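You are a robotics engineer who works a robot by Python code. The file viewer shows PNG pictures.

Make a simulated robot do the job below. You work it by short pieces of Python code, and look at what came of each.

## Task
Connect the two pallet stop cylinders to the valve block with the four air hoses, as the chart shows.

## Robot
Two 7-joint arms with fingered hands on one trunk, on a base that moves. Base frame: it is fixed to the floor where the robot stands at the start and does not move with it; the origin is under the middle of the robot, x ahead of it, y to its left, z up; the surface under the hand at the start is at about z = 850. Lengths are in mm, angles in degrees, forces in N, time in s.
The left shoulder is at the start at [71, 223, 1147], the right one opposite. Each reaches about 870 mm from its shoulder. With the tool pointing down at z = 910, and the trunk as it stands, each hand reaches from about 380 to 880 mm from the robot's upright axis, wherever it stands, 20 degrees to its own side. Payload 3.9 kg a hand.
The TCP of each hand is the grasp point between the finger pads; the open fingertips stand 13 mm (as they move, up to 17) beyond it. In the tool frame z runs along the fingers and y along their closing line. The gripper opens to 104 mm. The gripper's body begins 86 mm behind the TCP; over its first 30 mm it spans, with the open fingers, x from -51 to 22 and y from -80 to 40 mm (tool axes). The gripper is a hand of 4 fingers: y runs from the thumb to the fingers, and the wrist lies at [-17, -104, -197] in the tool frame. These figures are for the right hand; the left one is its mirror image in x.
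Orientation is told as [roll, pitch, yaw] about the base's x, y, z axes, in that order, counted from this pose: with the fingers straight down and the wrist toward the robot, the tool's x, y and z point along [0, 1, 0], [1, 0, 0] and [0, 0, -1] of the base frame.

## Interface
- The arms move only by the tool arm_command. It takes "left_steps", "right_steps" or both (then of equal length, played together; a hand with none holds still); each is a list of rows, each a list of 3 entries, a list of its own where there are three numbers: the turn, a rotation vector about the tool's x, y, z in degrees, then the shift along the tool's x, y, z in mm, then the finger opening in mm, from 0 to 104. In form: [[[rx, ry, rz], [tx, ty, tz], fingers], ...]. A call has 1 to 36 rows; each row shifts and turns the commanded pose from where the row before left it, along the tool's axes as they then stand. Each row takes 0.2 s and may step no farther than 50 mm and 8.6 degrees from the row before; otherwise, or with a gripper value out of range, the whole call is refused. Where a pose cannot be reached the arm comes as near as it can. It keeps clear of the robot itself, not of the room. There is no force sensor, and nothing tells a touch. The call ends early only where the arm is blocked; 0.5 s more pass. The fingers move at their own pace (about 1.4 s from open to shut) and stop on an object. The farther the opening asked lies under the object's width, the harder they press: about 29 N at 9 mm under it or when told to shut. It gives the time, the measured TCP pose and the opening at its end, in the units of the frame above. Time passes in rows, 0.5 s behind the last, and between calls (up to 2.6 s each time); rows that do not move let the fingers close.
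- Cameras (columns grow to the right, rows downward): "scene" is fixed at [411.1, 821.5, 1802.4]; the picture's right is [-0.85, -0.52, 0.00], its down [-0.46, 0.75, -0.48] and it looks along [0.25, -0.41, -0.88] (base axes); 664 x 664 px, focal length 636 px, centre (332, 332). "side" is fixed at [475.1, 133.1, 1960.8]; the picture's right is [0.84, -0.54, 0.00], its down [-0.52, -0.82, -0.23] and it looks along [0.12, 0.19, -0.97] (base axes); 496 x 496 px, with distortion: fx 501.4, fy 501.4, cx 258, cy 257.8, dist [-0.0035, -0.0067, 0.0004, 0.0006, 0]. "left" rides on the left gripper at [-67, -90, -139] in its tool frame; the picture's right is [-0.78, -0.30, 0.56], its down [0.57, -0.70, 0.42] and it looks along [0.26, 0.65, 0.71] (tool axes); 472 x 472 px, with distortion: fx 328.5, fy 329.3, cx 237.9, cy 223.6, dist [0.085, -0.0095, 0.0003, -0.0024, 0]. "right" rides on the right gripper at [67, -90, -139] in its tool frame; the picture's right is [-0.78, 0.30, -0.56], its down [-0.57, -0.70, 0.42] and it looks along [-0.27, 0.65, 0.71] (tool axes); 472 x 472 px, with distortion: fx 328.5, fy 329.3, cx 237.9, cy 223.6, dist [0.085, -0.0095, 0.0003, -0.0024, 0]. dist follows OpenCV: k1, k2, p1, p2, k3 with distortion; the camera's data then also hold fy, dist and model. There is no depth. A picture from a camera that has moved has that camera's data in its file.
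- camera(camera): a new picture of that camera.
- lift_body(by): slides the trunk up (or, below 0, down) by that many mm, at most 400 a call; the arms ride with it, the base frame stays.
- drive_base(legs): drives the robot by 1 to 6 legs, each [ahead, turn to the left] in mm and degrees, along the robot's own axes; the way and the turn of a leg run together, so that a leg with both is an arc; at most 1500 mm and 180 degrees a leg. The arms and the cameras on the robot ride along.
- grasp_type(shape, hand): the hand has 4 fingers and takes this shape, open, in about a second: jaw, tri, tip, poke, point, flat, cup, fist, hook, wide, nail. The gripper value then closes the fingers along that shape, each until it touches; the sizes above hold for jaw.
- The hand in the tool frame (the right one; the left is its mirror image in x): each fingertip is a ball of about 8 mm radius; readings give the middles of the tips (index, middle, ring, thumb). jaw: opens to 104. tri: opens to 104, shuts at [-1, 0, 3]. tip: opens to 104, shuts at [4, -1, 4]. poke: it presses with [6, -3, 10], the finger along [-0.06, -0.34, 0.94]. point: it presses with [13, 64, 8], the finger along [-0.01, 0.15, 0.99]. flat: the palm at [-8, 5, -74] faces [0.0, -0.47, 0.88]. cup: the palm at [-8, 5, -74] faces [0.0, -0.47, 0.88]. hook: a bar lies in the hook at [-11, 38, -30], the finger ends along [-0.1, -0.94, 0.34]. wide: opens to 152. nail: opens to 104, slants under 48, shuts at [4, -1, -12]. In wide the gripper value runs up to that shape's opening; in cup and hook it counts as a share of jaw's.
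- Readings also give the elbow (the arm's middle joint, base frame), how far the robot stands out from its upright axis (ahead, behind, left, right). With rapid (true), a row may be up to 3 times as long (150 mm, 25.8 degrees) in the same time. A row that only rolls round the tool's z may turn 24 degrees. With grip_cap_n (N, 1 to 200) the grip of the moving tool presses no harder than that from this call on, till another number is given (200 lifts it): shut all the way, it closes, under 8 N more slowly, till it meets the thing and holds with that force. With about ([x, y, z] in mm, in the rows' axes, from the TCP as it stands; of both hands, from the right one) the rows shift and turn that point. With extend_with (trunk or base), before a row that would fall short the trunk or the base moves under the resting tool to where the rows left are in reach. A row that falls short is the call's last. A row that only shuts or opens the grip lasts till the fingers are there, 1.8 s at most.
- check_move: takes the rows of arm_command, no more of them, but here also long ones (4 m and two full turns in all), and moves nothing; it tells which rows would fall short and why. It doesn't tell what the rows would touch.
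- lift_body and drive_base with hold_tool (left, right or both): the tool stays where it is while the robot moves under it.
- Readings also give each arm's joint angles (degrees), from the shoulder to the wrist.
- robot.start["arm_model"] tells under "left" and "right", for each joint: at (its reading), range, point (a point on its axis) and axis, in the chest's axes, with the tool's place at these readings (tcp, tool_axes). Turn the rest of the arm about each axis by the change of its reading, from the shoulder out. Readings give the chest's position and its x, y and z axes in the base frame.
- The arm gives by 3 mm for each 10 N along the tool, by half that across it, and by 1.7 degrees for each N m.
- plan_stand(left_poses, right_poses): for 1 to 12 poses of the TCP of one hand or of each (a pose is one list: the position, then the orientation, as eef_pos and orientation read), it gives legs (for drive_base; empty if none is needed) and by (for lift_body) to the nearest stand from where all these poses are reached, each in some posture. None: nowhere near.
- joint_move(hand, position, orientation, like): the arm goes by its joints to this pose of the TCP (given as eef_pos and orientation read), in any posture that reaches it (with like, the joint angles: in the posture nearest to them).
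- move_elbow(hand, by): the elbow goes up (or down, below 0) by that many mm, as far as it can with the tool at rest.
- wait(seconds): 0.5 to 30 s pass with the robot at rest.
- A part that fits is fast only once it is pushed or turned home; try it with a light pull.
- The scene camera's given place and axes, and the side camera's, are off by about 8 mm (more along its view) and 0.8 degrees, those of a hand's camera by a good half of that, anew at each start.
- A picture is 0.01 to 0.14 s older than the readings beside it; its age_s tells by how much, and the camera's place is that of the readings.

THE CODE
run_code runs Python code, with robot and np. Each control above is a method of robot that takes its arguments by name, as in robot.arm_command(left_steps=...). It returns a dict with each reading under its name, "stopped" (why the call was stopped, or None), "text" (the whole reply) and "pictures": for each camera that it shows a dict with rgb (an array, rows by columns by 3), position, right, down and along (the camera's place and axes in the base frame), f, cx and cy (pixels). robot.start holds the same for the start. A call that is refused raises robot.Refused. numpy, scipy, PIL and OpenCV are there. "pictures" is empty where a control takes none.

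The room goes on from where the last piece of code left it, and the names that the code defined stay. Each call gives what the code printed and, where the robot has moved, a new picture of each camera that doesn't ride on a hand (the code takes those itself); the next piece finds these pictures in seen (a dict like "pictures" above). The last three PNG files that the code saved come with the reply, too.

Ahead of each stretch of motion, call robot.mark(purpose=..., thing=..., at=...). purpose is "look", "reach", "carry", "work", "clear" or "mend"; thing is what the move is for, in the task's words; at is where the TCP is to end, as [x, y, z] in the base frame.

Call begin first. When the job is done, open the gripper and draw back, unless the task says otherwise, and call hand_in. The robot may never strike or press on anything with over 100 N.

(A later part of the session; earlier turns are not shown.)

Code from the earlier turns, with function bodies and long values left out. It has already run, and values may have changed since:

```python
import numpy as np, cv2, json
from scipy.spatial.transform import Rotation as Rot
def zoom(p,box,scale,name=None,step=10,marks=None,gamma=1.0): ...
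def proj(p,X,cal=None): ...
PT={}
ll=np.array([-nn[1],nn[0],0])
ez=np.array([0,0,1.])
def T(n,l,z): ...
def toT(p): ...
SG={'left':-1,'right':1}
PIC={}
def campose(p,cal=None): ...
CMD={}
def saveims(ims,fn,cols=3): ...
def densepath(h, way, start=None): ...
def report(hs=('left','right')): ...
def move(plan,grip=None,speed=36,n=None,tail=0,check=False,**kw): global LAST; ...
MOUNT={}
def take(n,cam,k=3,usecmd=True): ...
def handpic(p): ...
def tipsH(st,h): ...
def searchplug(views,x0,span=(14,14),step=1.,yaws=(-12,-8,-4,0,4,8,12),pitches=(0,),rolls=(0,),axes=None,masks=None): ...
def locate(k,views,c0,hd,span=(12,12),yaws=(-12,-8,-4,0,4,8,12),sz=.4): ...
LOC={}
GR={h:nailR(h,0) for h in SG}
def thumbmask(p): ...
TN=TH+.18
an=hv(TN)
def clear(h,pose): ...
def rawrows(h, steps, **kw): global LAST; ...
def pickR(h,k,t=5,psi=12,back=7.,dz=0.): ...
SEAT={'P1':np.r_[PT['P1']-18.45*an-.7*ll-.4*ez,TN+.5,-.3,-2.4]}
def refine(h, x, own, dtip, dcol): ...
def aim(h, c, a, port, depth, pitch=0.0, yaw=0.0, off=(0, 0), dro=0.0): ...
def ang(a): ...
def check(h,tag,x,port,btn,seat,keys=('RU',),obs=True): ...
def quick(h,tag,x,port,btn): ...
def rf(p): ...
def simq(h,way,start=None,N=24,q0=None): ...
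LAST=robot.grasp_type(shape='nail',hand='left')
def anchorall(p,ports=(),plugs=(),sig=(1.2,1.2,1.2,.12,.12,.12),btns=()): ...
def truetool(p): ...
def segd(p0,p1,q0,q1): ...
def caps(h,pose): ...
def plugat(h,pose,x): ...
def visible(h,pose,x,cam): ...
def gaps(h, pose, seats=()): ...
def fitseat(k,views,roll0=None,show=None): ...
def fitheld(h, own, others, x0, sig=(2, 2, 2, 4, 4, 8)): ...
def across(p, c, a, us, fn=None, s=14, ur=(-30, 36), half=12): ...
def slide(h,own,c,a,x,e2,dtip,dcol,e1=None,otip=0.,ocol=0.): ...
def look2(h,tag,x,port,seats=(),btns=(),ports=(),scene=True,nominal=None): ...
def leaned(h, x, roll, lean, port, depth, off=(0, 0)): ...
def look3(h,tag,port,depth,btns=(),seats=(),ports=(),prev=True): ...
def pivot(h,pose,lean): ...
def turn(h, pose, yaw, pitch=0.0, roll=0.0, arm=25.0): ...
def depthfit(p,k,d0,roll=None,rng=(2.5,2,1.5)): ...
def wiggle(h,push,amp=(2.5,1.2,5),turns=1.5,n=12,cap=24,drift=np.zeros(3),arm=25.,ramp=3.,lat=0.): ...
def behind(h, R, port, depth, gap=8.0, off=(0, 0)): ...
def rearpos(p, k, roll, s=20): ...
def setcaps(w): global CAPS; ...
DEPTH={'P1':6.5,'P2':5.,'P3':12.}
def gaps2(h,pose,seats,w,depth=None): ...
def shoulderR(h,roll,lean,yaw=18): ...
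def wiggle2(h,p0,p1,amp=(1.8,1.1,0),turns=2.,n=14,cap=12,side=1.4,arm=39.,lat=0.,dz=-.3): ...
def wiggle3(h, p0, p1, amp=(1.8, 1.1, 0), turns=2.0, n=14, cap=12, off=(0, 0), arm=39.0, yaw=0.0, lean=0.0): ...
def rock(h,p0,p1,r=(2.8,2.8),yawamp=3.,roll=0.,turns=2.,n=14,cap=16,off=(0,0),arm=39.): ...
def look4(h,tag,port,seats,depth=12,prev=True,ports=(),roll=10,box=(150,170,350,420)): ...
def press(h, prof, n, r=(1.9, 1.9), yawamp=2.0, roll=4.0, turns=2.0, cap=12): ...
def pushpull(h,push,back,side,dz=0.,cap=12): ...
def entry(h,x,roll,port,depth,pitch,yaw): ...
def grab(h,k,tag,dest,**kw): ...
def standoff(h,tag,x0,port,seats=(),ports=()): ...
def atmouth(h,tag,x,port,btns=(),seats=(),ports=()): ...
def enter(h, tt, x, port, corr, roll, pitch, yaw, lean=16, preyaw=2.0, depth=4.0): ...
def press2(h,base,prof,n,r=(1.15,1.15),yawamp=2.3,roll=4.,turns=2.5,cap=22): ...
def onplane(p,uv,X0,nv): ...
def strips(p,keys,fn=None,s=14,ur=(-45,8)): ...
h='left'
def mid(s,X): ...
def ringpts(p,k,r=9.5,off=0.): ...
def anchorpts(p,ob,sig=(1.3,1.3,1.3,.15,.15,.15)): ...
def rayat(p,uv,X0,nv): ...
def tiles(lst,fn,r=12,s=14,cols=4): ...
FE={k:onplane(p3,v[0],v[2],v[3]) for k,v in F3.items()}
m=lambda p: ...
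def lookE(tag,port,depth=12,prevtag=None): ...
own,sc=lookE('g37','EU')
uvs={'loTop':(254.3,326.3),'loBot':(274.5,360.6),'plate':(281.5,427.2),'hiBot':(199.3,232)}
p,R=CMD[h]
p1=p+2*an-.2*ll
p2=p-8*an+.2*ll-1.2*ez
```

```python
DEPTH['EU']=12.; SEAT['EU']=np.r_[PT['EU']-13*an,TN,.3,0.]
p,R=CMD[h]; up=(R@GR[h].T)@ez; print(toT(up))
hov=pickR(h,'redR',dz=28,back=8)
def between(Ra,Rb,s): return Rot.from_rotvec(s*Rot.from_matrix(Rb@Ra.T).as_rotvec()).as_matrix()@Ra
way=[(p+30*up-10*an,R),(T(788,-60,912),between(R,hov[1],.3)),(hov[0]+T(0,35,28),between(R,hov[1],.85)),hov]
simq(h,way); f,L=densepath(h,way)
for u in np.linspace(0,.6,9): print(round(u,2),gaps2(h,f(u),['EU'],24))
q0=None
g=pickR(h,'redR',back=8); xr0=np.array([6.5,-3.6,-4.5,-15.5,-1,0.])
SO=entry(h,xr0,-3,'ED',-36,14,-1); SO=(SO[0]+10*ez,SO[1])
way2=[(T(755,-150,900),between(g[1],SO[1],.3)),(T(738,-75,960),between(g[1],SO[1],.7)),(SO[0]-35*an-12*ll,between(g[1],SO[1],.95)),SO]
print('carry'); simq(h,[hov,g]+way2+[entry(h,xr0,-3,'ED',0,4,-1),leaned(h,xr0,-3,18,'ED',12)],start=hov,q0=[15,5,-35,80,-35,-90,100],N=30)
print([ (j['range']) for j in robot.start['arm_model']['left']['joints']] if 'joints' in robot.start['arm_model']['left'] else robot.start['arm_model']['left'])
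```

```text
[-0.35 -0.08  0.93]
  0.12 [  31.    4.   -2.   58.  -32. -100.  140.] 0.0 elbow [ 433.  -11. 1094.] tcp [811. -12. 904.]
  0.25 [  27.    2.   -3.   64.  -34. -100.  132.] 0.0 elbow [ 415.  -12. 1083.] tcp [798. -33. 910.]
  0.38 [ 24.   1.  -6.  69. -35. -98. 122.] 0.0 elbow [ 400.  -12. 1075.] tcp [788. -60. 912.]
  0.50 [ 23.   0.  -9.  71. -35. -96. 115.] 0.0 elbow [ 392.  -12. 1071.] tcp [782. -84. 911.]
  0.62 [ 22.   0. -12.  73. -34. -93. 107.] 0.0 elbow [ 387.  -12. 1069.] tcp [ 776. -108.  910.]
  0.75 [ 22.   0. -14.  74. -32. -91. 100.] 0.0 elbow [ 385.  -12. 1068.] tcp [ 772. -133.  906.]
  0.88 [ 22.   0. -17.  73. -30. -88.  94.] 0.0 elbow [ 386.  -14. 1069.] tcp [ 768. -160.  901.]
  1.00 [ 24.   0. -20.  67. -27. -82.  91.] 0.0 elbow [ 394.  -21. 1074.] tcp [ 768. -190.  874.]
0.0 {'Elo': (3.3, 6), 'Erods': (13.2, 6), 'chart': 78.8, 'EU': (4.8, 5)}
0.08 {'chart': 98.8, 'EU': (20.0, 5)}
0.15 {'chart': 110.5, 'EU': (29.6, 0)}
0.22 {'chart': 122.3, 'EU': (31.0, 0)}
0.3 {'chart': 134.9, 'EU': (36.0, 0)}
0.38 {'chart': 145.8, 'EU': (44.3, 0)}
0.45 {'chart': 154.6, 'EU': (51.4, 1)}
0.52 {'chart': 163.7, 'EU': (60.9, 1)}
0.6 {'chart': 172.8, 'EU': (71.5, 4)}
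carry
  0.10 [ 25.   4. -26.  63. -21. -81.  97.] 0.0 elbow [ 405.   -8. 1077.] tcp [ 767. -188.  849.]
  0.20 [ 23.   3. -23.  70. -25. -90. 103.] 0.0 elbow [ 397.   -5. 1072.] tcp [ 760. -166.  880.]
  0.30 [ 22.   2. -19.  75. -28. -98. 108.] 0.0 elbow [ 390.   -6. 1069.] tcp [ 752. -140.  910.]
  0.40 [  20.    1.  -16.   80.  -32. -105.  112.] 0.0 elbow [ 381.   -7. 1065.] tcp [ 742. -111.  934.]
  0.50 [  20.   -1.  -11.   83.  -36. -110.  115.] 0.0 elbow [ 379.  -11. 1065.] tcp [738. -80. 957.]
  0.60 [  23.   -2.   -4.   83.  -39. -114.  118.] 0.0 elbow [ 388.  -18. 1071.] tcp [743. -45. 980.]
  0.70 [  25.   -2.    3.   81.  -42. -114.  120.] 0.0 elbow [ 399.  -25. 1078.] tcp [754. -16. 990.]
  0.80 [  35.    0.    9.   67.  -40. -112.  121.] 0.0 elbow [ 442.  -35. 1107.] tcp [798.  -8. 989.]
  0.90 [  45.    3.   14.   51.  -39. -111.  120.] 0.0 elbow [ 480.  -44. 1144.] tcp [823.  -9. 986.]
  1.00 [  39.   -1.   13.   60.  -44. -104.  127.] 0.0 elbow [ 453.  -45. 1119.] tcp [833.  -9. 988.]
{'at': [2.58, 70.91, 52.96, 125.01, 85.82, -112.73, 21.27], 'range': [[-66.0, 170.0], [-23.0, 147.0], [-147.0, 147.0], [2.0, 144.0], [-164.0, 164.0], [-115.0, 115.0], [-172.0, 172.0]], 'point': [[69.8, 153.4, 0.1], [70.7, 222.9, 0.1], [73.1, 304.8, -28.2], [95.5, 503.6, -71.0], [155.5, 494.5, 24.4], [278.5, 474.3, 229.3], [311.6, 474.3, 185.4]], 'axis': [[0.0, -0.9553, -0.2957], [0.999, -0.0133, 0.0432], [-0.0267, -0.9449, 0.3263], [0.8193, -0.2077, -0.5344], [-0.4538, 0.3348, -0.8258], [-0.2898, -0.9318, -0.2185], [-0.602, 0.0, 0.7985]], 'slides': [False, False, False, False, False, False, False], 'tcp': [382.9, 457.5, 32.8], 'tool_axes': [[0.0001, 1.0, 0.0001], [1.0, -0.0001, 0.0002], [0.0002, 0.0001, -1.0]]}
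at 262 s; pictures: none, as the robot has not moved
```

```python
robot.mark(purpose='clear',thing='green hose plug in EXIT STOP UP',at=list(way[0][0]))
rawrows(h,[((p+.6*an-.8*ll,R),0),((p+.6*an-.8*ll,R),24)])
robot.mark(purpose='reach',thing='red hose free plug',at=list(hov[0]))
move({h:way},grip={h:lambda u:24+2*min(1,u*2)})
own=take('Lr30',h,8,usecmd=False); sc=take('sc_r30','scene',16); sd=take('sd_r30','side',12)
zoom(own,(0,0,472,472),1.8,'b.png',step=50,gamma=.7)
a=strips(sc,['P2','EU'],s=10); b=strips(sd,['P2','EU'],s=10); saveims([x for pr in zip(a,b) for x in pr],'a.png',2)
print(LAST['text'])
```

```text
left pinch [833.73 -12.23 885.87] err [ 0.23 -2.02 -1.98] [-0.53  0.07 -0.07] w 24.7 tips [-9.4, 19.2, -12.3] [-0.6, -20.5, -12.6] q [ 37.   6.  -3.  43. -27. -92. 145.]
t 263.3 stopped None
left pinch [ 769.43 -193.03  889.63] err [-0.02  0.02  3.11] [-0.56  0.22  0.07] w 25.7 tips [-9.4, 19.2, -12.3] [-0.8, -22.0, -12.8] q [ 28.  11. -34.  70. -11. -86. 100.]
t 266.9 stopped None
time_s: 266.9
left_eef_pos: [786.7, -85.2, 877.3]
left_orientation: [-5.1, 1.6, 47.8]
left_gripper_width: 25.7
left_shape: nail
left_fingertips: [[-9.4, 19.2, -12.3], [11.5, -3.6, -46.3], [29.9, -7.0, -53.5], [-0.8, -22.0, -12.8]]
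left_joint angles: [27.7, 11.3, -33.8, 69.9, -10.9, -86.4, 99.8]
left_elbow: [417.3, 74.3, 1082.4]
right_eef_pos: [472.1, -498.7, 952.5]
right_orientation: [7.8, 1.8, -60.2]
right_gripper_width: 28.1
right_shape: nail
right_fingertips: [[9.2, 20.8, -12.6], [-11.5, -4.1, -45.7], [-29.8, -7.0, -53.3], [0.0, -23.2, -12.8]]
right_joint angles: [-17.0, 41.4, -23.1, 132.0, -5.3, -84.5, 86.0]
right_elbow: [49.0, -506.1, 1106.5]
left joints allow a turn about the tool's z of: [170.0, -60.0]
trunk travel left (down, up): [-780.0, 160.0]
robot x, y, heading: [134.5, -111.7, -13.8]
stands out: [676.0, 242.0, 328.0, 481.0]
chest position: [134.3, -112.0, 1326.0]
chest axes: [[0.9717, -0.2364, 0.0002], [0.2364, 0.9717, 0.0], [-0.0002, 0.0001, 1.0]]
at 267 s; pictures: scene, side, b.png, a.png
```

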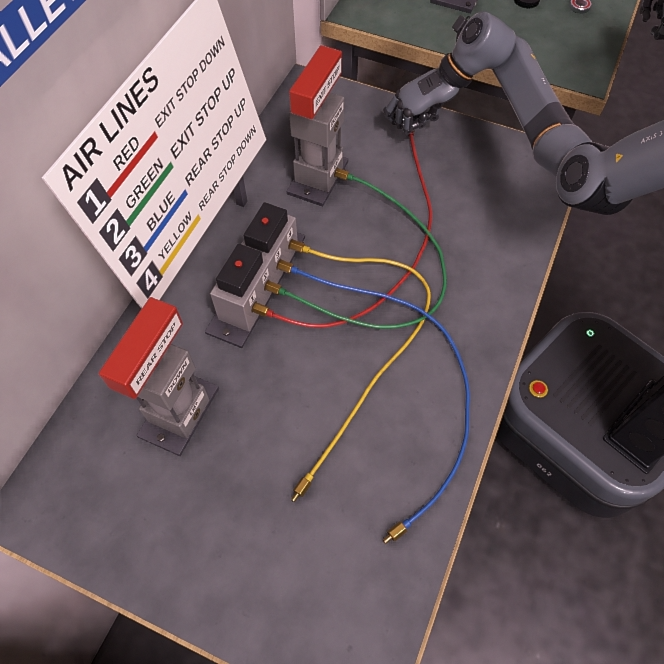

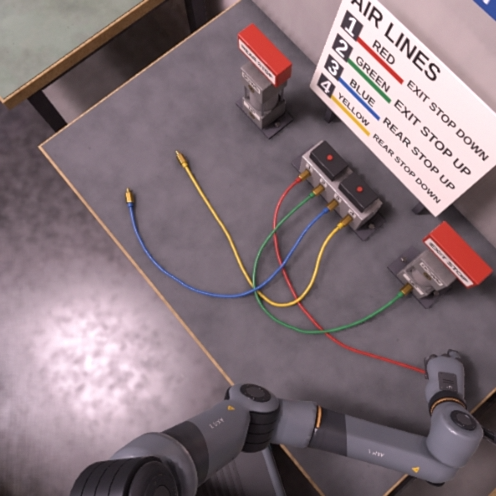

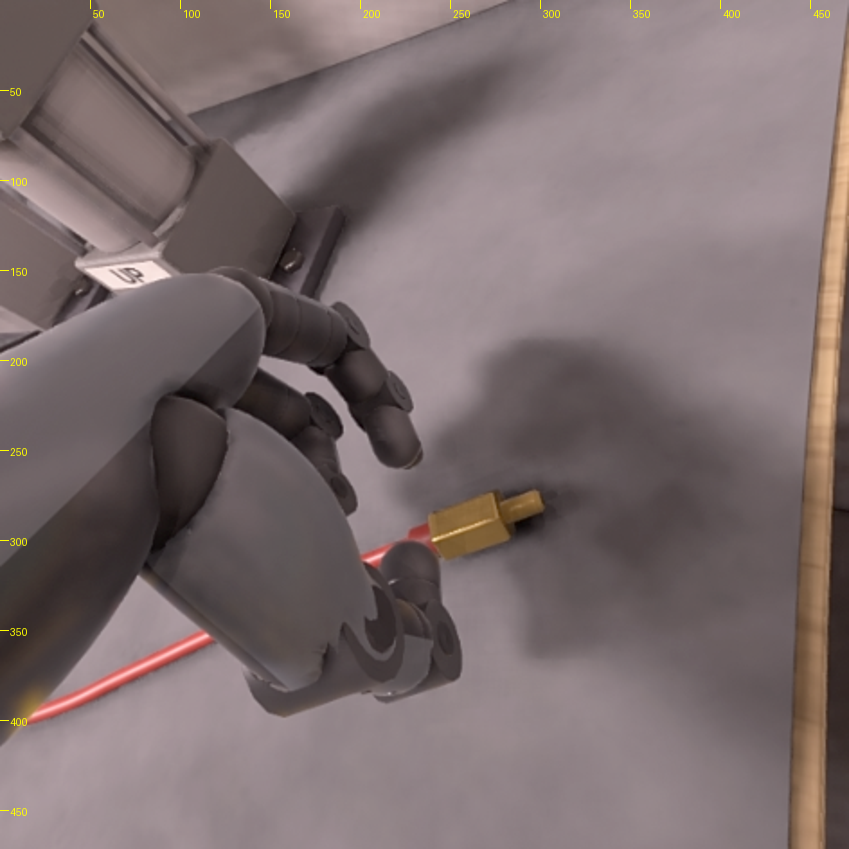

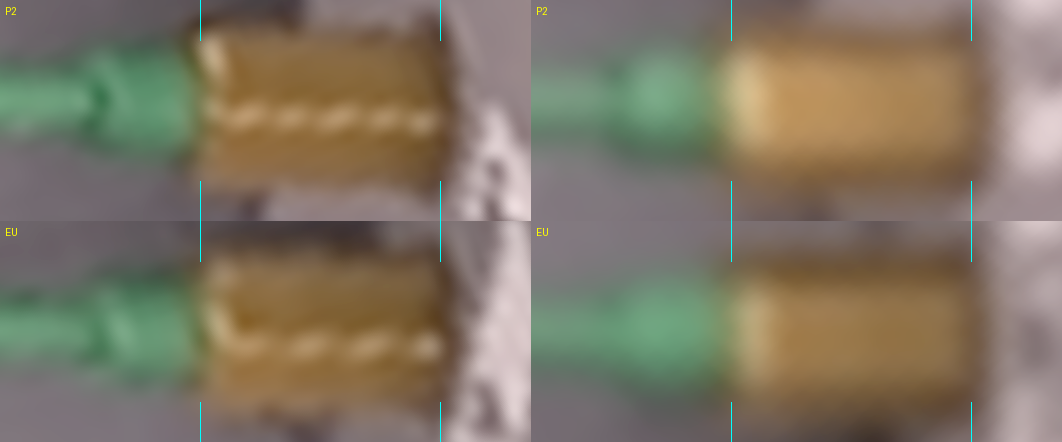

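```python
anchorall(own,(),['redR'],sig=(1.2,1.2,1.2,.12,.12,.12))
im=locate('redR',[own,PIC['sd_g0']],LOC['redR'][:3],LOC['redR'][3],span=(3,3),yaws=(-2,0,2),sz=.1)
anchorall(own,(),['redR'],sig=(1.2,1.2,1.2,.12,.12,.12))
tt=truetool(own); print(toT(tt[0]-CMD[h][0]), toT(tt[0]-own['tool'][0]))
if np.linalg.norm(tt[0]-own['tool'][0])<2.5:
    CMD[h]=tt
    robot.mark(purpose='reach',thing='red hose free plug',at=list(pickR(h,'redR',back=8)[0]))
    xr=grab(h,'redR','r3',('red hose plug to EXIT STOP DOWN',SO[0]),back=8)
```

```text
anchor Lr30 [('redR', [-0.0, 0.2])] [-0.14  1.28 -0.25 -0.05 -0.    0.  ]
redR [ 773.24 -200.21  858.22] [-61.11  -0.07   0.75] [0.07 0.09 0.09 0.29 0.28 0.58]
anchor Lr30 [('redR', [-0.0, 0.2])] [-0.13  1.2  -0.24 -0.04 -0.    0.  ]
[-0.84 -0.05  2.25] [-1.32 -0.1  -0.34]
left pinch [ 771.21 -194.65  857.3 ] err [ 1.85 -1.37 -1.19] [ 0.31 -0.01 -0.19] w 25.8 tips [-9.4, 19.2, -12.3] [-0.8, -22.0, -12.8] q [ 29.  12. -38.  64.  -9. -83. 105.]
t 268.4 stopped None
left pinch [ 771.21 -194.65  857.3 ] err [ 1.85 -1.37 -1.19] [ 0.31 -0.01 -0.19] w 16.8 tips [-8.7, 13.3, -11.6] [-1.0, -17.9, -13.4] q [ 29.  12. -38.  64.  -9. -83. 105.]
t 269.3 stopped None
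Lr31 plug [  7.3   -2.47   0.53 -13.34  -5.82   4.03] sd [0.26 0.38 0.54 0.39 0.65 0.64] tip [31.5  -8.2  -2.01]
   fingertips [[4.7, 14.3, -0.4], [-3.0, -16.9, 1.4]] w 16.8
left pinch [ 771.23 -193.83  883.2 ] err [ 1.86 -0.57  0.71] [ 0.23  0.05 -0.19] w 13.1 tips [-7.8, 11.4, -12.5] [-0.4, -16.6, -13.3] q [ 30.  14. -38.  69.  -7. -86. 103.]
t 270.3 stopped None
Lr32 plug [  5.44  -1.74  -2.03 -14.52  -5.02   4.85] sd [0.28 0.4  0.57 0.4  0.67 0.7 ] tip [29.55 -7.99 -4.22]
   fingertips [[3.8, 12.4, 0.5], [-3.6, -15.6, 1.3]] w 13.1
at 270 s; pictures: scene, side, a.png
```

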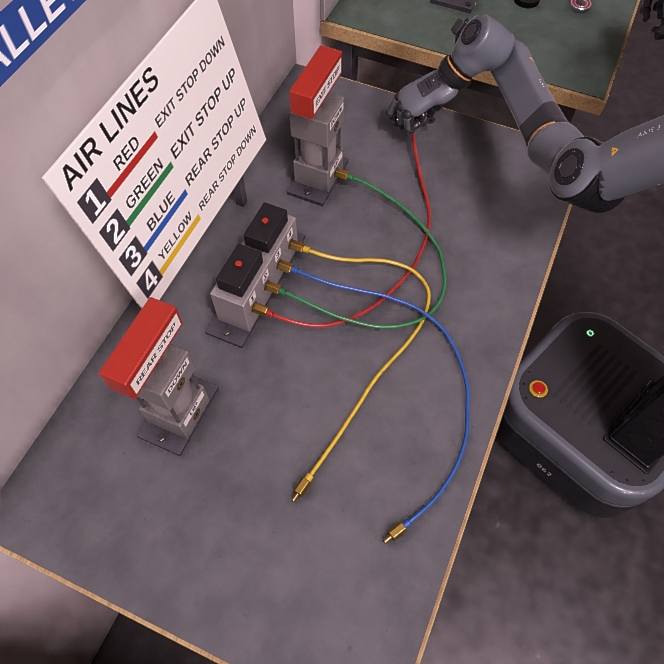

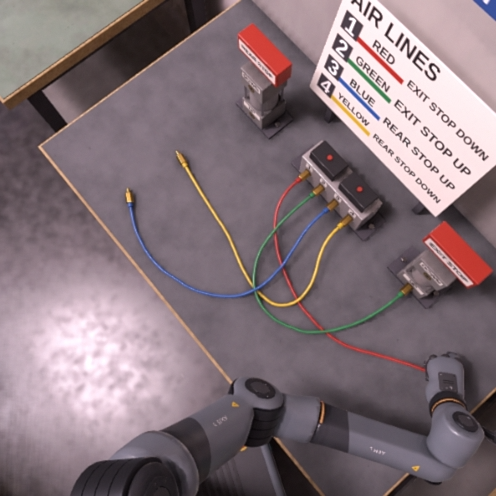

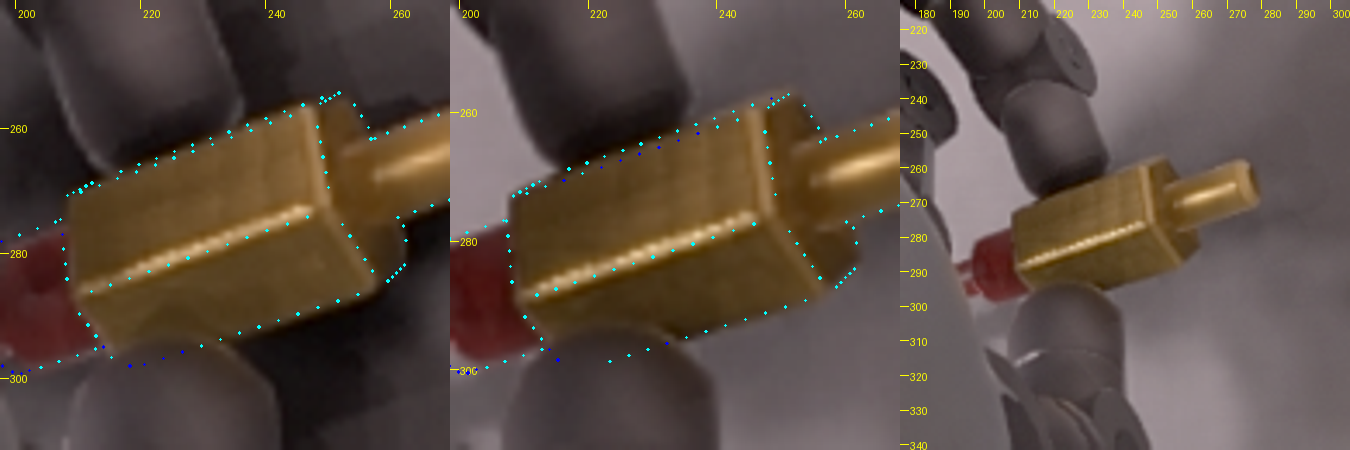

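```python
xr0=np.array([5.8,-2.2,-2.3,-15.5,-1,4.]); p,R=CMD[h]
SO=entry(h,xr0,-3,'ED',-38,14,-1); SO=(SO[0]+6*ez,SO[1])
way2=[(T(755,-150,905),between(R,SO[1],.3)),(T(738,-75,960),between(R,SO[1],.7)),(SO[0]-35*an-12*ll,between(R,SO[1],.95)),SO]
E=entry(h,xr0,-3,'ED',0,4,-1); Ln=leaned(h,xr0,-3,18,'ED',12)
move({h:way2+[E,Ln]},check=True)
print('now'); simq(h,way2+[E,Ln],N=18)
d=-100*ez
print('raised'); simq(h,[(T(738,-75,990)+d,between(R,SO[1],.7))]+[(a+d,b) for a,b in way2[2:]+[E,Ln]],start=(T(757,-150,895),between(R,SO[1],.3)),N=18)
for P_ in (SO,E,Ln): print(gaps2(h,P_,[],9),visible(h,P_,xr0,campose(sc)[0]),visible(h,P_,xr0,campose(sd)[0]),clear(h,P_)['cam'])
```

```text
16 rows every row is in reach
left fingertips at the last pose, as now bent (base frame): [[828.0, 115.0, 998.0], [804.0, 90.0, 1033.0], [786.0, 79.0, 1034.0], [832.0, 85.0, 997.0]]
now
  0.17 [ 26.  13. -33.  75. -12. -98. 113.] 0.0 elbow [ 425.   27. 1082.] tcp [ 757. -159.  898.]
  0.33 [  23.   11.  -27.   82.  -17. -109.  120.] 0.0 elbow [ 411.   31. 1074.] tcp [ 744. -117.  931.]
  0.50 [  22.    8.  -17.   85.  -24. -115.  124.] 7.5 elbow [ 402.   23. 1069.] tcp [739. -69. 964.]
  0.67 [  24.   -0.   -0.   82.  -38. -115.  123.] 4.4 elbow [ 399.  -14. 1074.] tcp [751. -19. 984.]
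  0.83 [  43.    5.    8.   54.  -34. -113.  122.] 0.0 elbow [ 476.  -33. 1135.] tcp [815.  -9. 984.]
  1.00 [  38.    2.    8.   61.  -39. -105.  128.] 0.0 elbow [ 456.  -32. 1116.] tcp [834. -10. 986.]
raised
  0.17 [  22.   11.  -29.   77.  -16. -104.  124.] 0.0 elbow [ 406.   34. 1071.] tcp [ 741. -115.  893.]
  0.33 [  20.   10.  -23.   77.  -19. -107.  130.] 0.0 elbow [ 396.   33. 1066.] tcp [738. -77. 890.]
  0.50 [  20.    8.  -15.   73.  -21. -108.  137.] 0.0 elbow [ 397.   27. 1067.] tcp [745. -34. 885.]
  0.67 [  26.    8.   -9.   64.  -22. -105.  140.] 0.0 elbow [ 423.   15. 1082.] tcp [779. -10. 884.]
  0.83 [  45.   10.   -7.   34.  -14. -101.  135.] 0.0 elbow [ 491.  -22. 1147.] tcp [821. -10. 884.]
  1.00 [ 36.   9.  -7.  47. -22. -96. 143.] 0.0 elbow [ 462.   -5. 1114.] tcp [834. -10. 886.]
{'chart': 135.3} [np.float64(12.2), np.float64(6.6), np.float64(-0.0), np.float64(-7.3), np.float64(-6.0)] [np.float64(3.8), np.float64(-1.5), np.float64(-7.5), np.float64(-13.3), np.float64(-5.1)] [836.0, -96.0, 1149.0]
{'Ehi': (7.2, 7), 'chart': 66.8} [np.float64(3.1), np.float64(-2.3), np.float64(-8.9), np.float64(-4.4), np.float64(-8.5)] [np.float64(-13.1), np.float64(-13.1), np.float64(-8.1), np.float64(-4.7), np.float64(-8.6)] [899.0, -96.0, 1137.0]
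{'Ehi': (2.6, 6), 'chart': 97.4} [np.float64(13.1), np.float64(7.4), np.float64(0.8), np.float64(-6.5), np.float64(-5.5)] [np.float64(6.0), np.float64(0.7), np.float64(-5.4), np.float64(-11.6), np.float64(-3.2)] [876.0, -96.0, 1154.0]
at 270 s; pictures: scene, side
```

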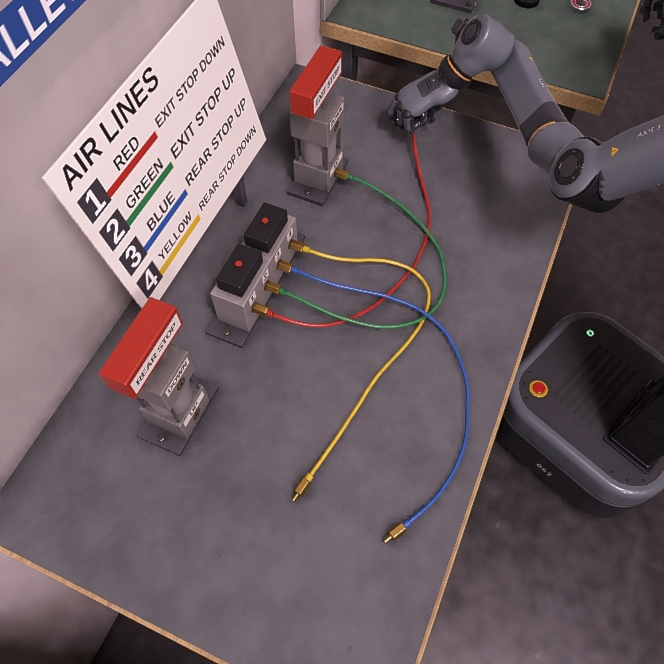

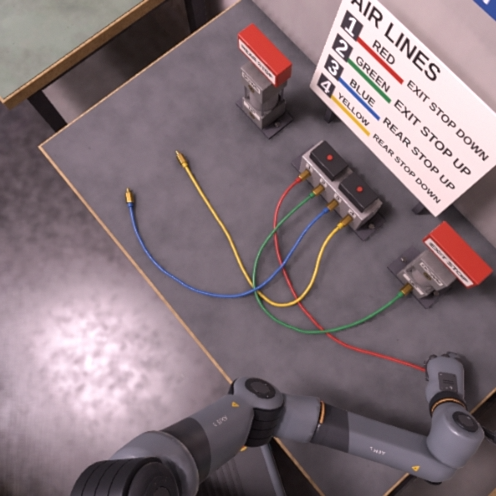

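```python
def liftbody(by):
    global LAST
    z0=LAST['chest position'][2]; LAST=robot.lift_body(by=by); dz=LAST['chest position'][2]-z0
    for k in CMD: CMD[k]=(CMD[k][0]+dz*ez,CMD[k][1])
    print('lifted',dz); report()
robot.mark(purpose='carry',thing='red hose plug to EXIT STOP DOWN',at=list(SO[0]))
A=(T(742,-112,880),between(R,SO[1],.55))
move({h:[(T(757,-160,878),between(R,SO[1],.25)),A]},grip_cap_n=12)
liftbody(110)
move({h:[(T(738,-58,992),between(R,SO[1],.8)),(SO[0]-30*an-10*ll,between(R,SO[1],.96)),SO]})
own,c,a,xr,e1,e2=standoff(h,'r33',xr0,'ED',seats=['P3','P4'],ports=['ED'])
```

```text
left pinch [ 743.88 -113.64  891.93] err [ 0.45 -0.21 -0.6 ] [-0.14  0.05  0.1 ] w 9.7 tips [-8.8, 9.8, -11.3] [1.3, -16.0, -13.4] q [  23.   10.  -28.   74.  -16. -103.  127.]
t 272.1 stopped None
lifted 109.89999999999986
left pinch [ 743.4  -114.31 1000.82] err [-0.04 -0.85 -1.6 ] [-0.03  0.14  0.1 ] w 9.6 tips [-8.8, 9.8, -11.3] [1.3, -16.0, -13.4] q [  23.   11.  -29.   74.  -15. -103.  128.]
right pinch [ 404.26 -557.94 1074.76] err [ 1.58 -1.72 -0.29] [-0.06 -0.06  0.05] w 28.1 tips [9.2, 20.8, -12.6] [0.0, -23.2, -12.8] q [-17.  42. -23. 132.  -5. -84.  86.]
t 274.0 stopped None
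left pinch [783.46 -11.06 995.65] err [-0.9  -0.77 -1.31] [ 0.16 -0.11 -0.1 ] w 9.7 tips [-8.8, 9.8, -11.3] [-0.7, -15.6, -13.7] q [  27.   12.  -15.   62.  -14. -104.  144.]
t 275.9 stopped None
anchor Lr33 [('P3', [-0.1, -0.1]), ('P4', [0.0, 0.1])] [-0.35  0.31  0.11 -0.02 -0.03 -0.01]
true-cmd [-1.41  0.   -0.81] true-read [-0.55 -0.23 -0.13] tips [[4.8, 10.8, -0.7], [-3.3, -14.6, 1.7]]
[  6.14  -3.73  -0.93 -16.32  -0.48  15.41] tip [-39.16  -2.01   6.9 ] (-1.9, 14.6)
across Lr33 dir [-0.1   0.87  0.49] [(17, 0.15, 5.6), (19, -0.18, 4.8), (21, -0.51, 4.4), (23, 0.26, 6.7)]
across sc_r33 dir [-0.19 -0.74  0.65] [(17, 0.59, 6.2), (19, 0.78, 8.0), (21, 0.77, 6.9), (23, 0.75, 8.1)]
at 276 s; pictures: scene, side, a.png, b.png
```

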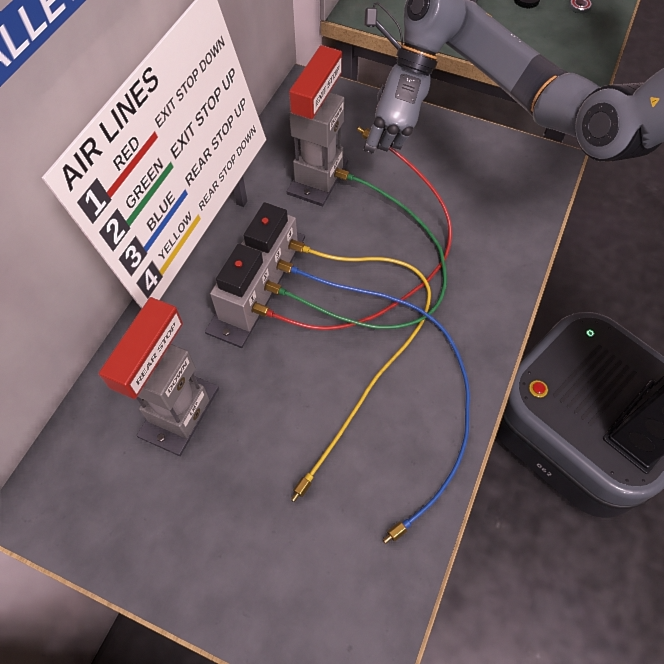

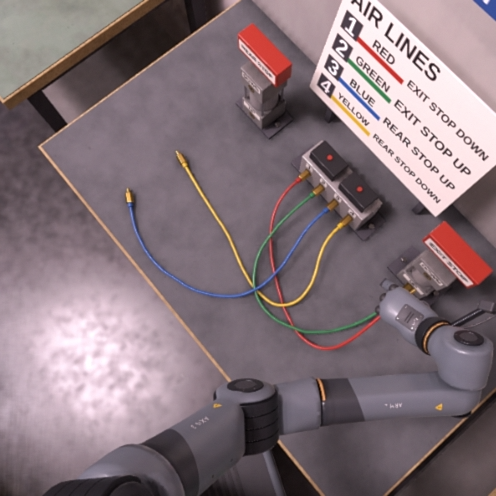

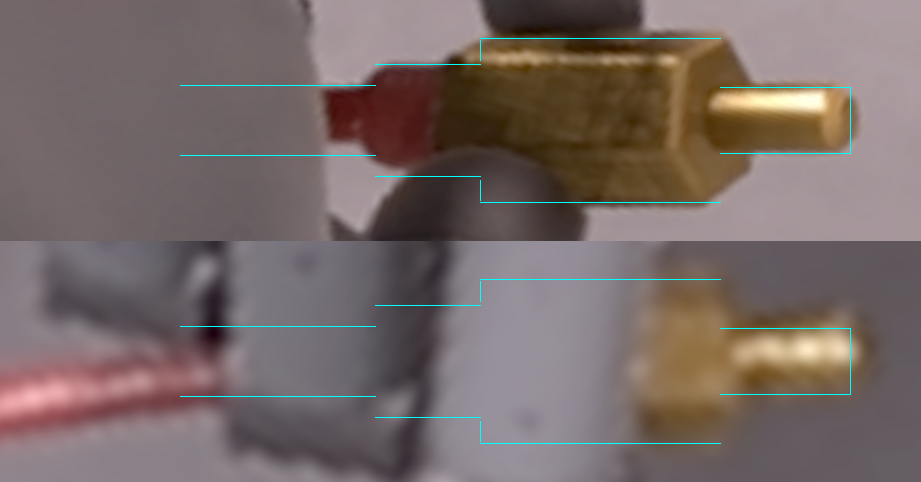

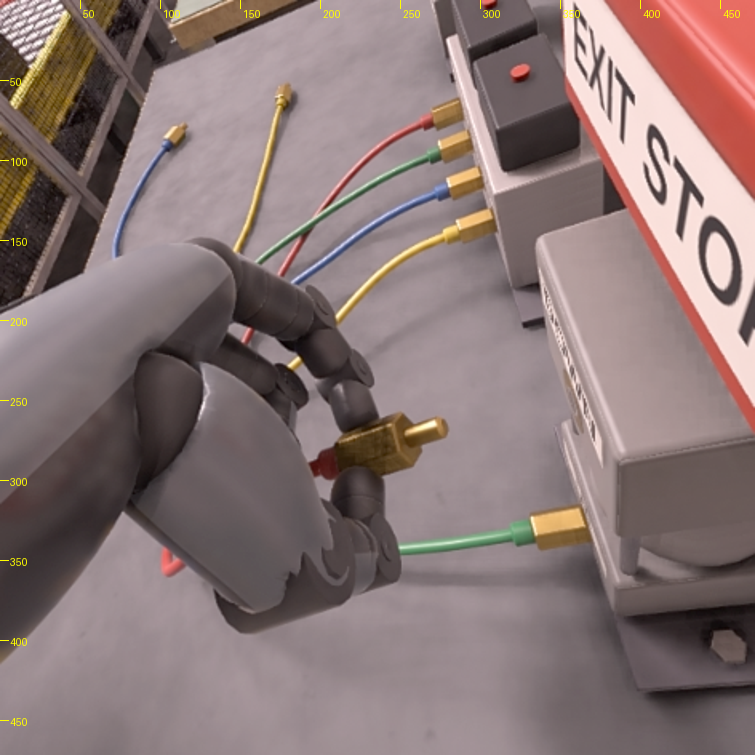

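```python
own=take('Lr33',h,14,usecmd=False); anchorall(own,(),['P3','P4','EU'],sig=(1.3,1.3,1.3,.15,.15,.15))
print(proj(own,PT['ED']),np.array(ringpts(own,'ED',10)).round(1).tolist())
a1=np.array(zoom(own,(335,215,385,290),10,None,step=5,gamma=.8)); a2=np.array(zoom(own,(335,215,385,290),10,None,step=5,gamma=.8,marks=ringpts(own,'ED',10)))
saveims([a1,a2],'a.png',2)
sc=take('sc_r33','scene',16); sd=take('sd_r33','side',16)
tiles([(own,(388,289)),(own,(389,335)),(own,(336,149)),(own,(353,57))],'b.png',r=16,s=13)
```

```text
anchor Lr33 [('P3', [-0.0, -0.1]), ('P4', [0.1, 0.1]), ('EU', [-0.1, 0.1])] [-0.56  0.44 -0.02 -0.01 -0.03  0.03]
[360.85 251.07] [[354.9, 233.9], [355.8, 231.2], [360.0, 240.4], [364.9, 256.9], [367.4, 269.7], [365.9, 270.8], [361.7, 260.7], [357.3, 245.9]]
at 276 s; pictures: a.png, b.png
```

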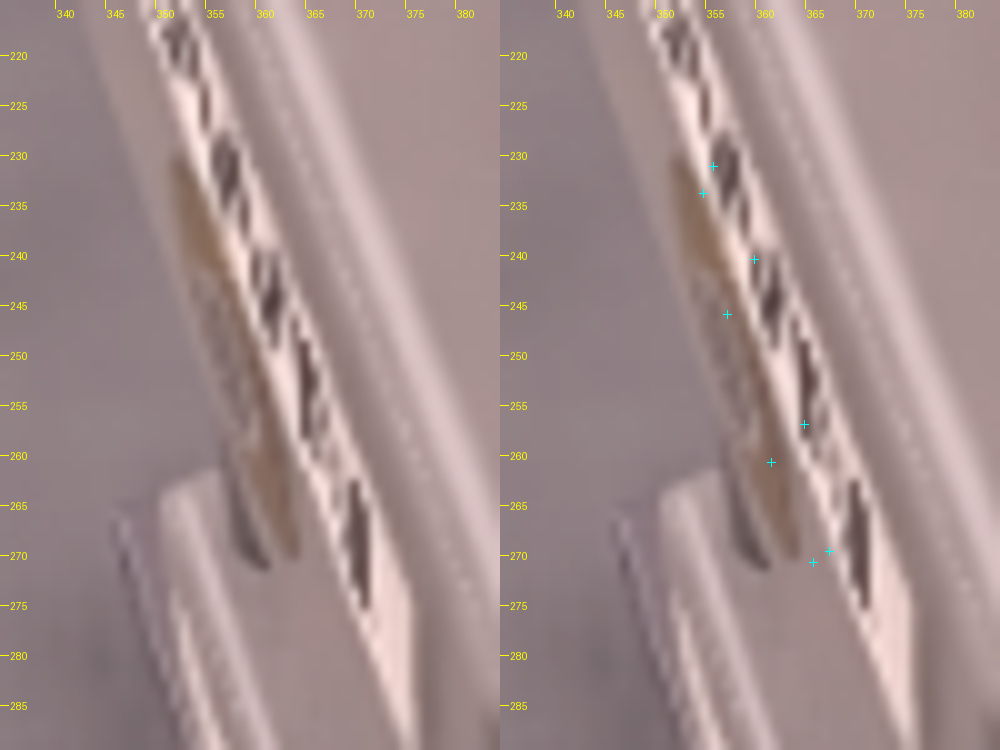

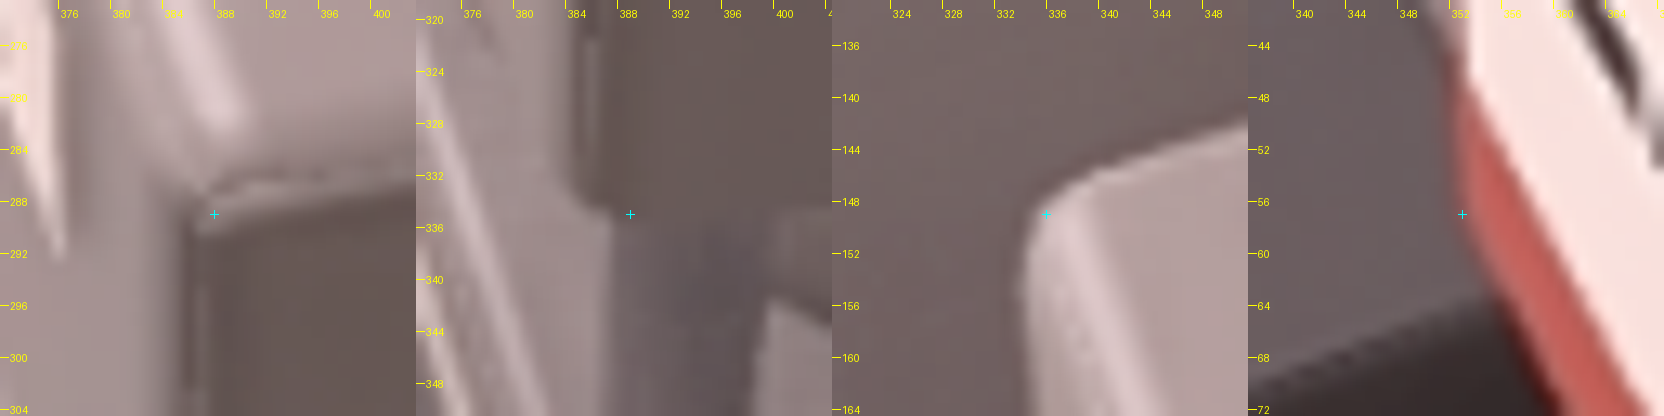

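```python
far=[(SEAT[k][:3],proj(own,SEAT[k][:3]),1.2) for k in ('P3','P4','EU')]
anchorpts(own,[(PT['ED'],(357.8+1.5,250.4-.2),.3)]+far)
tt=truetool(own); print('true-cmd',toT(tt[0]-CMD[h][0]),'true-read',toT(tt[0]-own['tool'][0]))
x1=searchplug([handpic(own)],xr,(2.1,2.1),.7,axes=(np.array([1.,0,0]),np.array([0,.85*SG[h],-.53])),masks=[thumbmask(own)],yaws=(-3,0,3),pitches=(0,5),rolls=(-6,0,6,12,18))
c,a,xr,ims=fitheld(h,own,[sc,sd],x1,sig=(1.2,1.2,1.2,3,3,8)); print(xr,'tip',toT(c+25*a-PT['ED']),ang(a))
i1,e1,o1=across(own,c,a,(17,19,21,23),s=10,ur=(-70,32)); i2,e2,o2=across(sc,c,a,(8,10,17,19,21,23),s=10,ur=(-70,32)); i3,e3,o3=across(sd,c,a,(17,19,21,23),s=10,ur=(-70,32)); saveims([i1,i2,i3],'a.png',1)
saveims(ims,'b.png',3)
```

```text
anchor Lr33 [[0.1, 0.1], [-0.4, -0.2], [-0.5, -0.2], [-0.9, -0.5]] [ 0.16  0.9  -0.29  0.01 -0.07  0.  ]
true-cmd [-1.06 -0.63 -0.91] true-read [-0.2  -0.86 -0.23]
[  6.51  -3.82  -0.63 -19.47   5.41  13.54] tip [-39.35  -4.16   9.53] (-5.7, 20.2)
across Lr33 dir [-0.1   0.87  0.49] [(17, 0.02, 5.7), (19, -0.18, 5.2), (21, -0.44, 4.5), (23, -0.54, 4.6)]
across sc_r33 dir [-0.3  -0.73  0.61] [(8, -1.52, 9.0), (10, -0.91, 7.5), (17, -1.71, 7.0), (19, -1.92, 7.5), (21, -2.11, 8.1), (23, -2.25, 7.8)]
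across sd_r33 dir [-0.11 -0.99  0.04] [(17, -2.31, 8.8), (19, -2.33, 8.7), (21, -2.43, 8.4), (23, -2.09, 9.7)]
at 276 s; pictures: a.png, b.png
```

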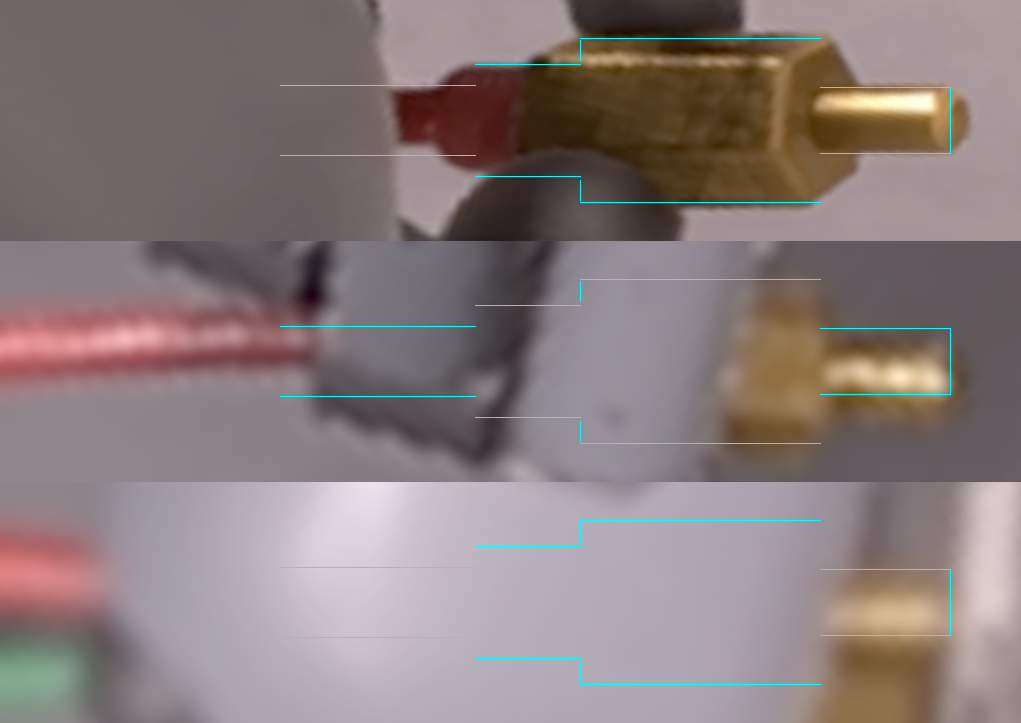

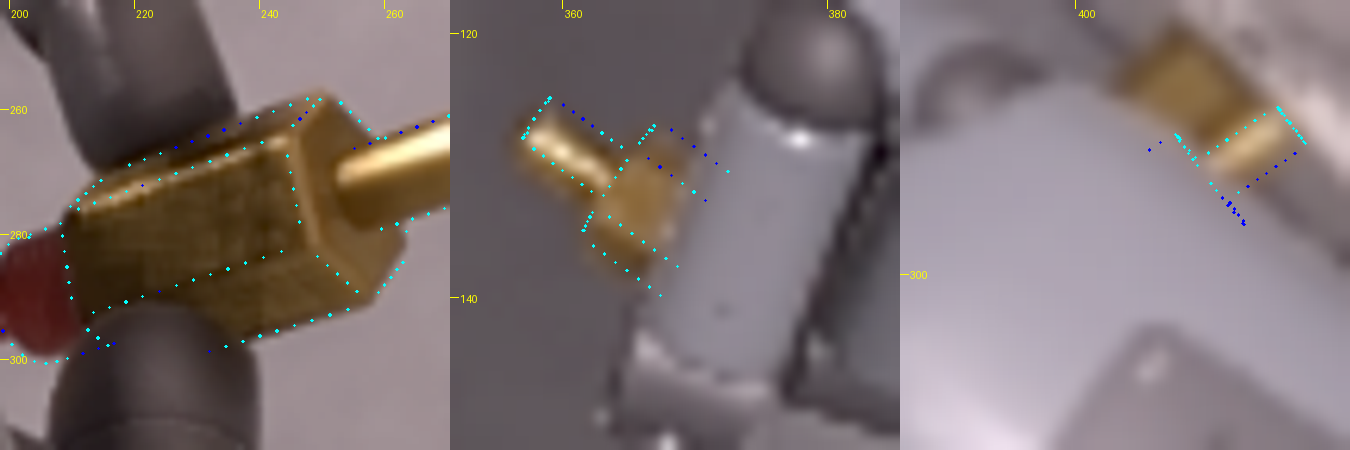

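```python
c2,a2,xr2=slide(h,own,c,a,xr,e2,-2.0,.9,e1=e1,otip=0.,ocol=.3); print(xr2,toT(c2+25*a2-PT['ED']),ang(a2))
i1,_,_=across(own,c2,a2,(17,19,21,23),s=10,ur=(-70,32)); i2,_,_=across(sc,c2,a2,(8,10,17,19,21,23),s=10,ur=(-70,32)); i3,_,_=across(sd,c2,a2,(17,19,21,23),s=10,ur=(-70,32)); saveims([i1,i2,i3],'a.png',1)
p3=own
FE2={'hiTop':onplane(p3,(387.8,291.2),T(853,-46,1028),ll),'hiBot':onplane(p3,(388,334.7),T(853,-46,978),ll),'far':onplane(p3,(336,148.5),T(853,24,1030),ll)}
print({k:toT(v).round(1).tolist() for k,v in FE2.items()})
for pt in (3,6,9):
    E=aim(h,c2,a2,'ED',-3,pt,-1); print(pt,gaps2(h,E,[],9), visible(h,E,xr2,campose(sc)[0]),toT(E[0]+E[1]@MOUNT[h][0]))
```

```text
[  6.49  -3.49  -0.88 -17.61   0.75  13.54] [-38.71  -2.92   7.4 ] (-3.4, 15.7)
across Lr33 dir [-0.09  0.87  0.49] [(17, -0.02, 5.6), (19, -0.3, 4.8), (21, -0.62, 4.4), (23, 0.16, 6.6)]
across sc_r33 dir [-0.22 -0.74  0.64] [(8, -1.31, 7.3), (10, -1.39, 5.8), (17, 0.02, 6.3), (19, -0.01, 7.7), (21, -0.03, 7.5), (23, -0.22, 7.4)]
across sd_r33 dir [-0.07 -1.    0.06] [(17, -2.25, 8.6), (19, -2.25, 8.6), (21, -2.45, 8.1), (23, -1.9, 9.8)]
{'hiTop': [853.8, -46.0, 1029.1], 'hiBot': [854.6, -46.0, 979.2], 'far': [853.9, 24.0, 1031.2]}
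3 {'Ehi': (5.3, 7), 'chart': 57.9} [np.float64(3.5), np.float64(-1.7), np.float64(-8.3), np.float64(-5.0), np.float64(-9.2)] [ 900.3   -82.71 1122.7 ]
6 {'Ehi': (6.9, 7), 'chart': 66.5} [np.float64(5.7), np.float64(0.4), np.float64(-6.2), np.float64(-7.0), np.float64(-9.2)] [ 893.61  -82.48 1125.28]
9 {'Ehi': (8.6, 7), 'chart': 75.2} [np.float64(8.0), np.float64(2.5), np.float64(-4.1), np.float64(-8.9), np.float64(-8.0)] [ 886.79  -82.25 1127.5 ]
at 276 s; pictures: a.png
```

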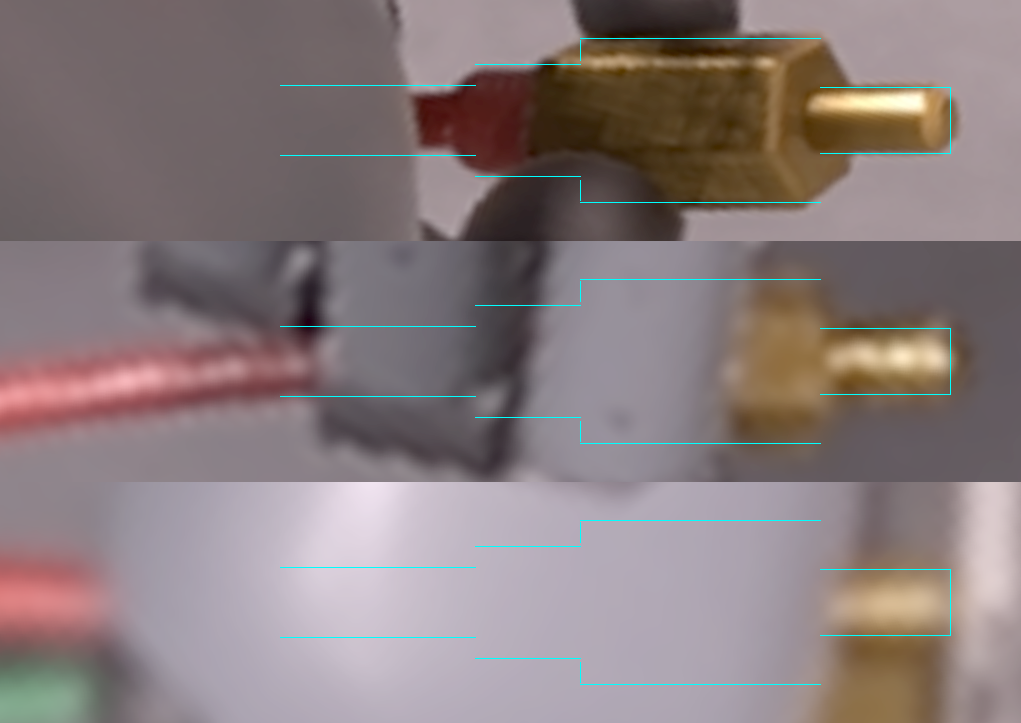

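```python
E=aim(h,c2,a2,'ED',-3,6,-1); W=aim(h,c2,a2,'ED',-15,9,-1.5,off=(-.5,2))
robot.mark(purpose='carry',thing='red hose plug to EXIT STOP DOWN',at=list(E[0]))
move({h:[W,E]},n=6)
own=take('Lr34',h,10,usecmd=False); c,a=plugat(h,own['tool'],xr2); print('by readings',toT(c+25*a-PT['ED']),ang(a))
sc=take('sc_r34','scene',14); sd=take('sd_r34','side',10)
zoom(own,(0,0,472,472),2,'a.png',step=50,gamma=.7,marks=[proj(own,X) for X in list(FE.values())+list(FE2.values())])
uv=proj(sc,PT['ED']); zoom(sc,(uv[0]-20,uv[1]-25,uv[0]+50,uv[1]+30),12,'b.png',gamma=.7,marks=[uv])
```

```text
left pinch [820.65  -8.11 993.94] err [ 1.48  0.44 -0.83] [-0.03 -0.39  0.02] w 9.7 tips [-8.8, 9.8, -11.3] [-0.7, -15.6, -13.7] q [  45.   12.  -14.   32.   -6. -100.  140.]
t 277.6 stopped None
by readings [-1.05  1.65  0.35] (-0.8, 6.3)
at 278 s; pictures: scene, side, a.png, b.png
```

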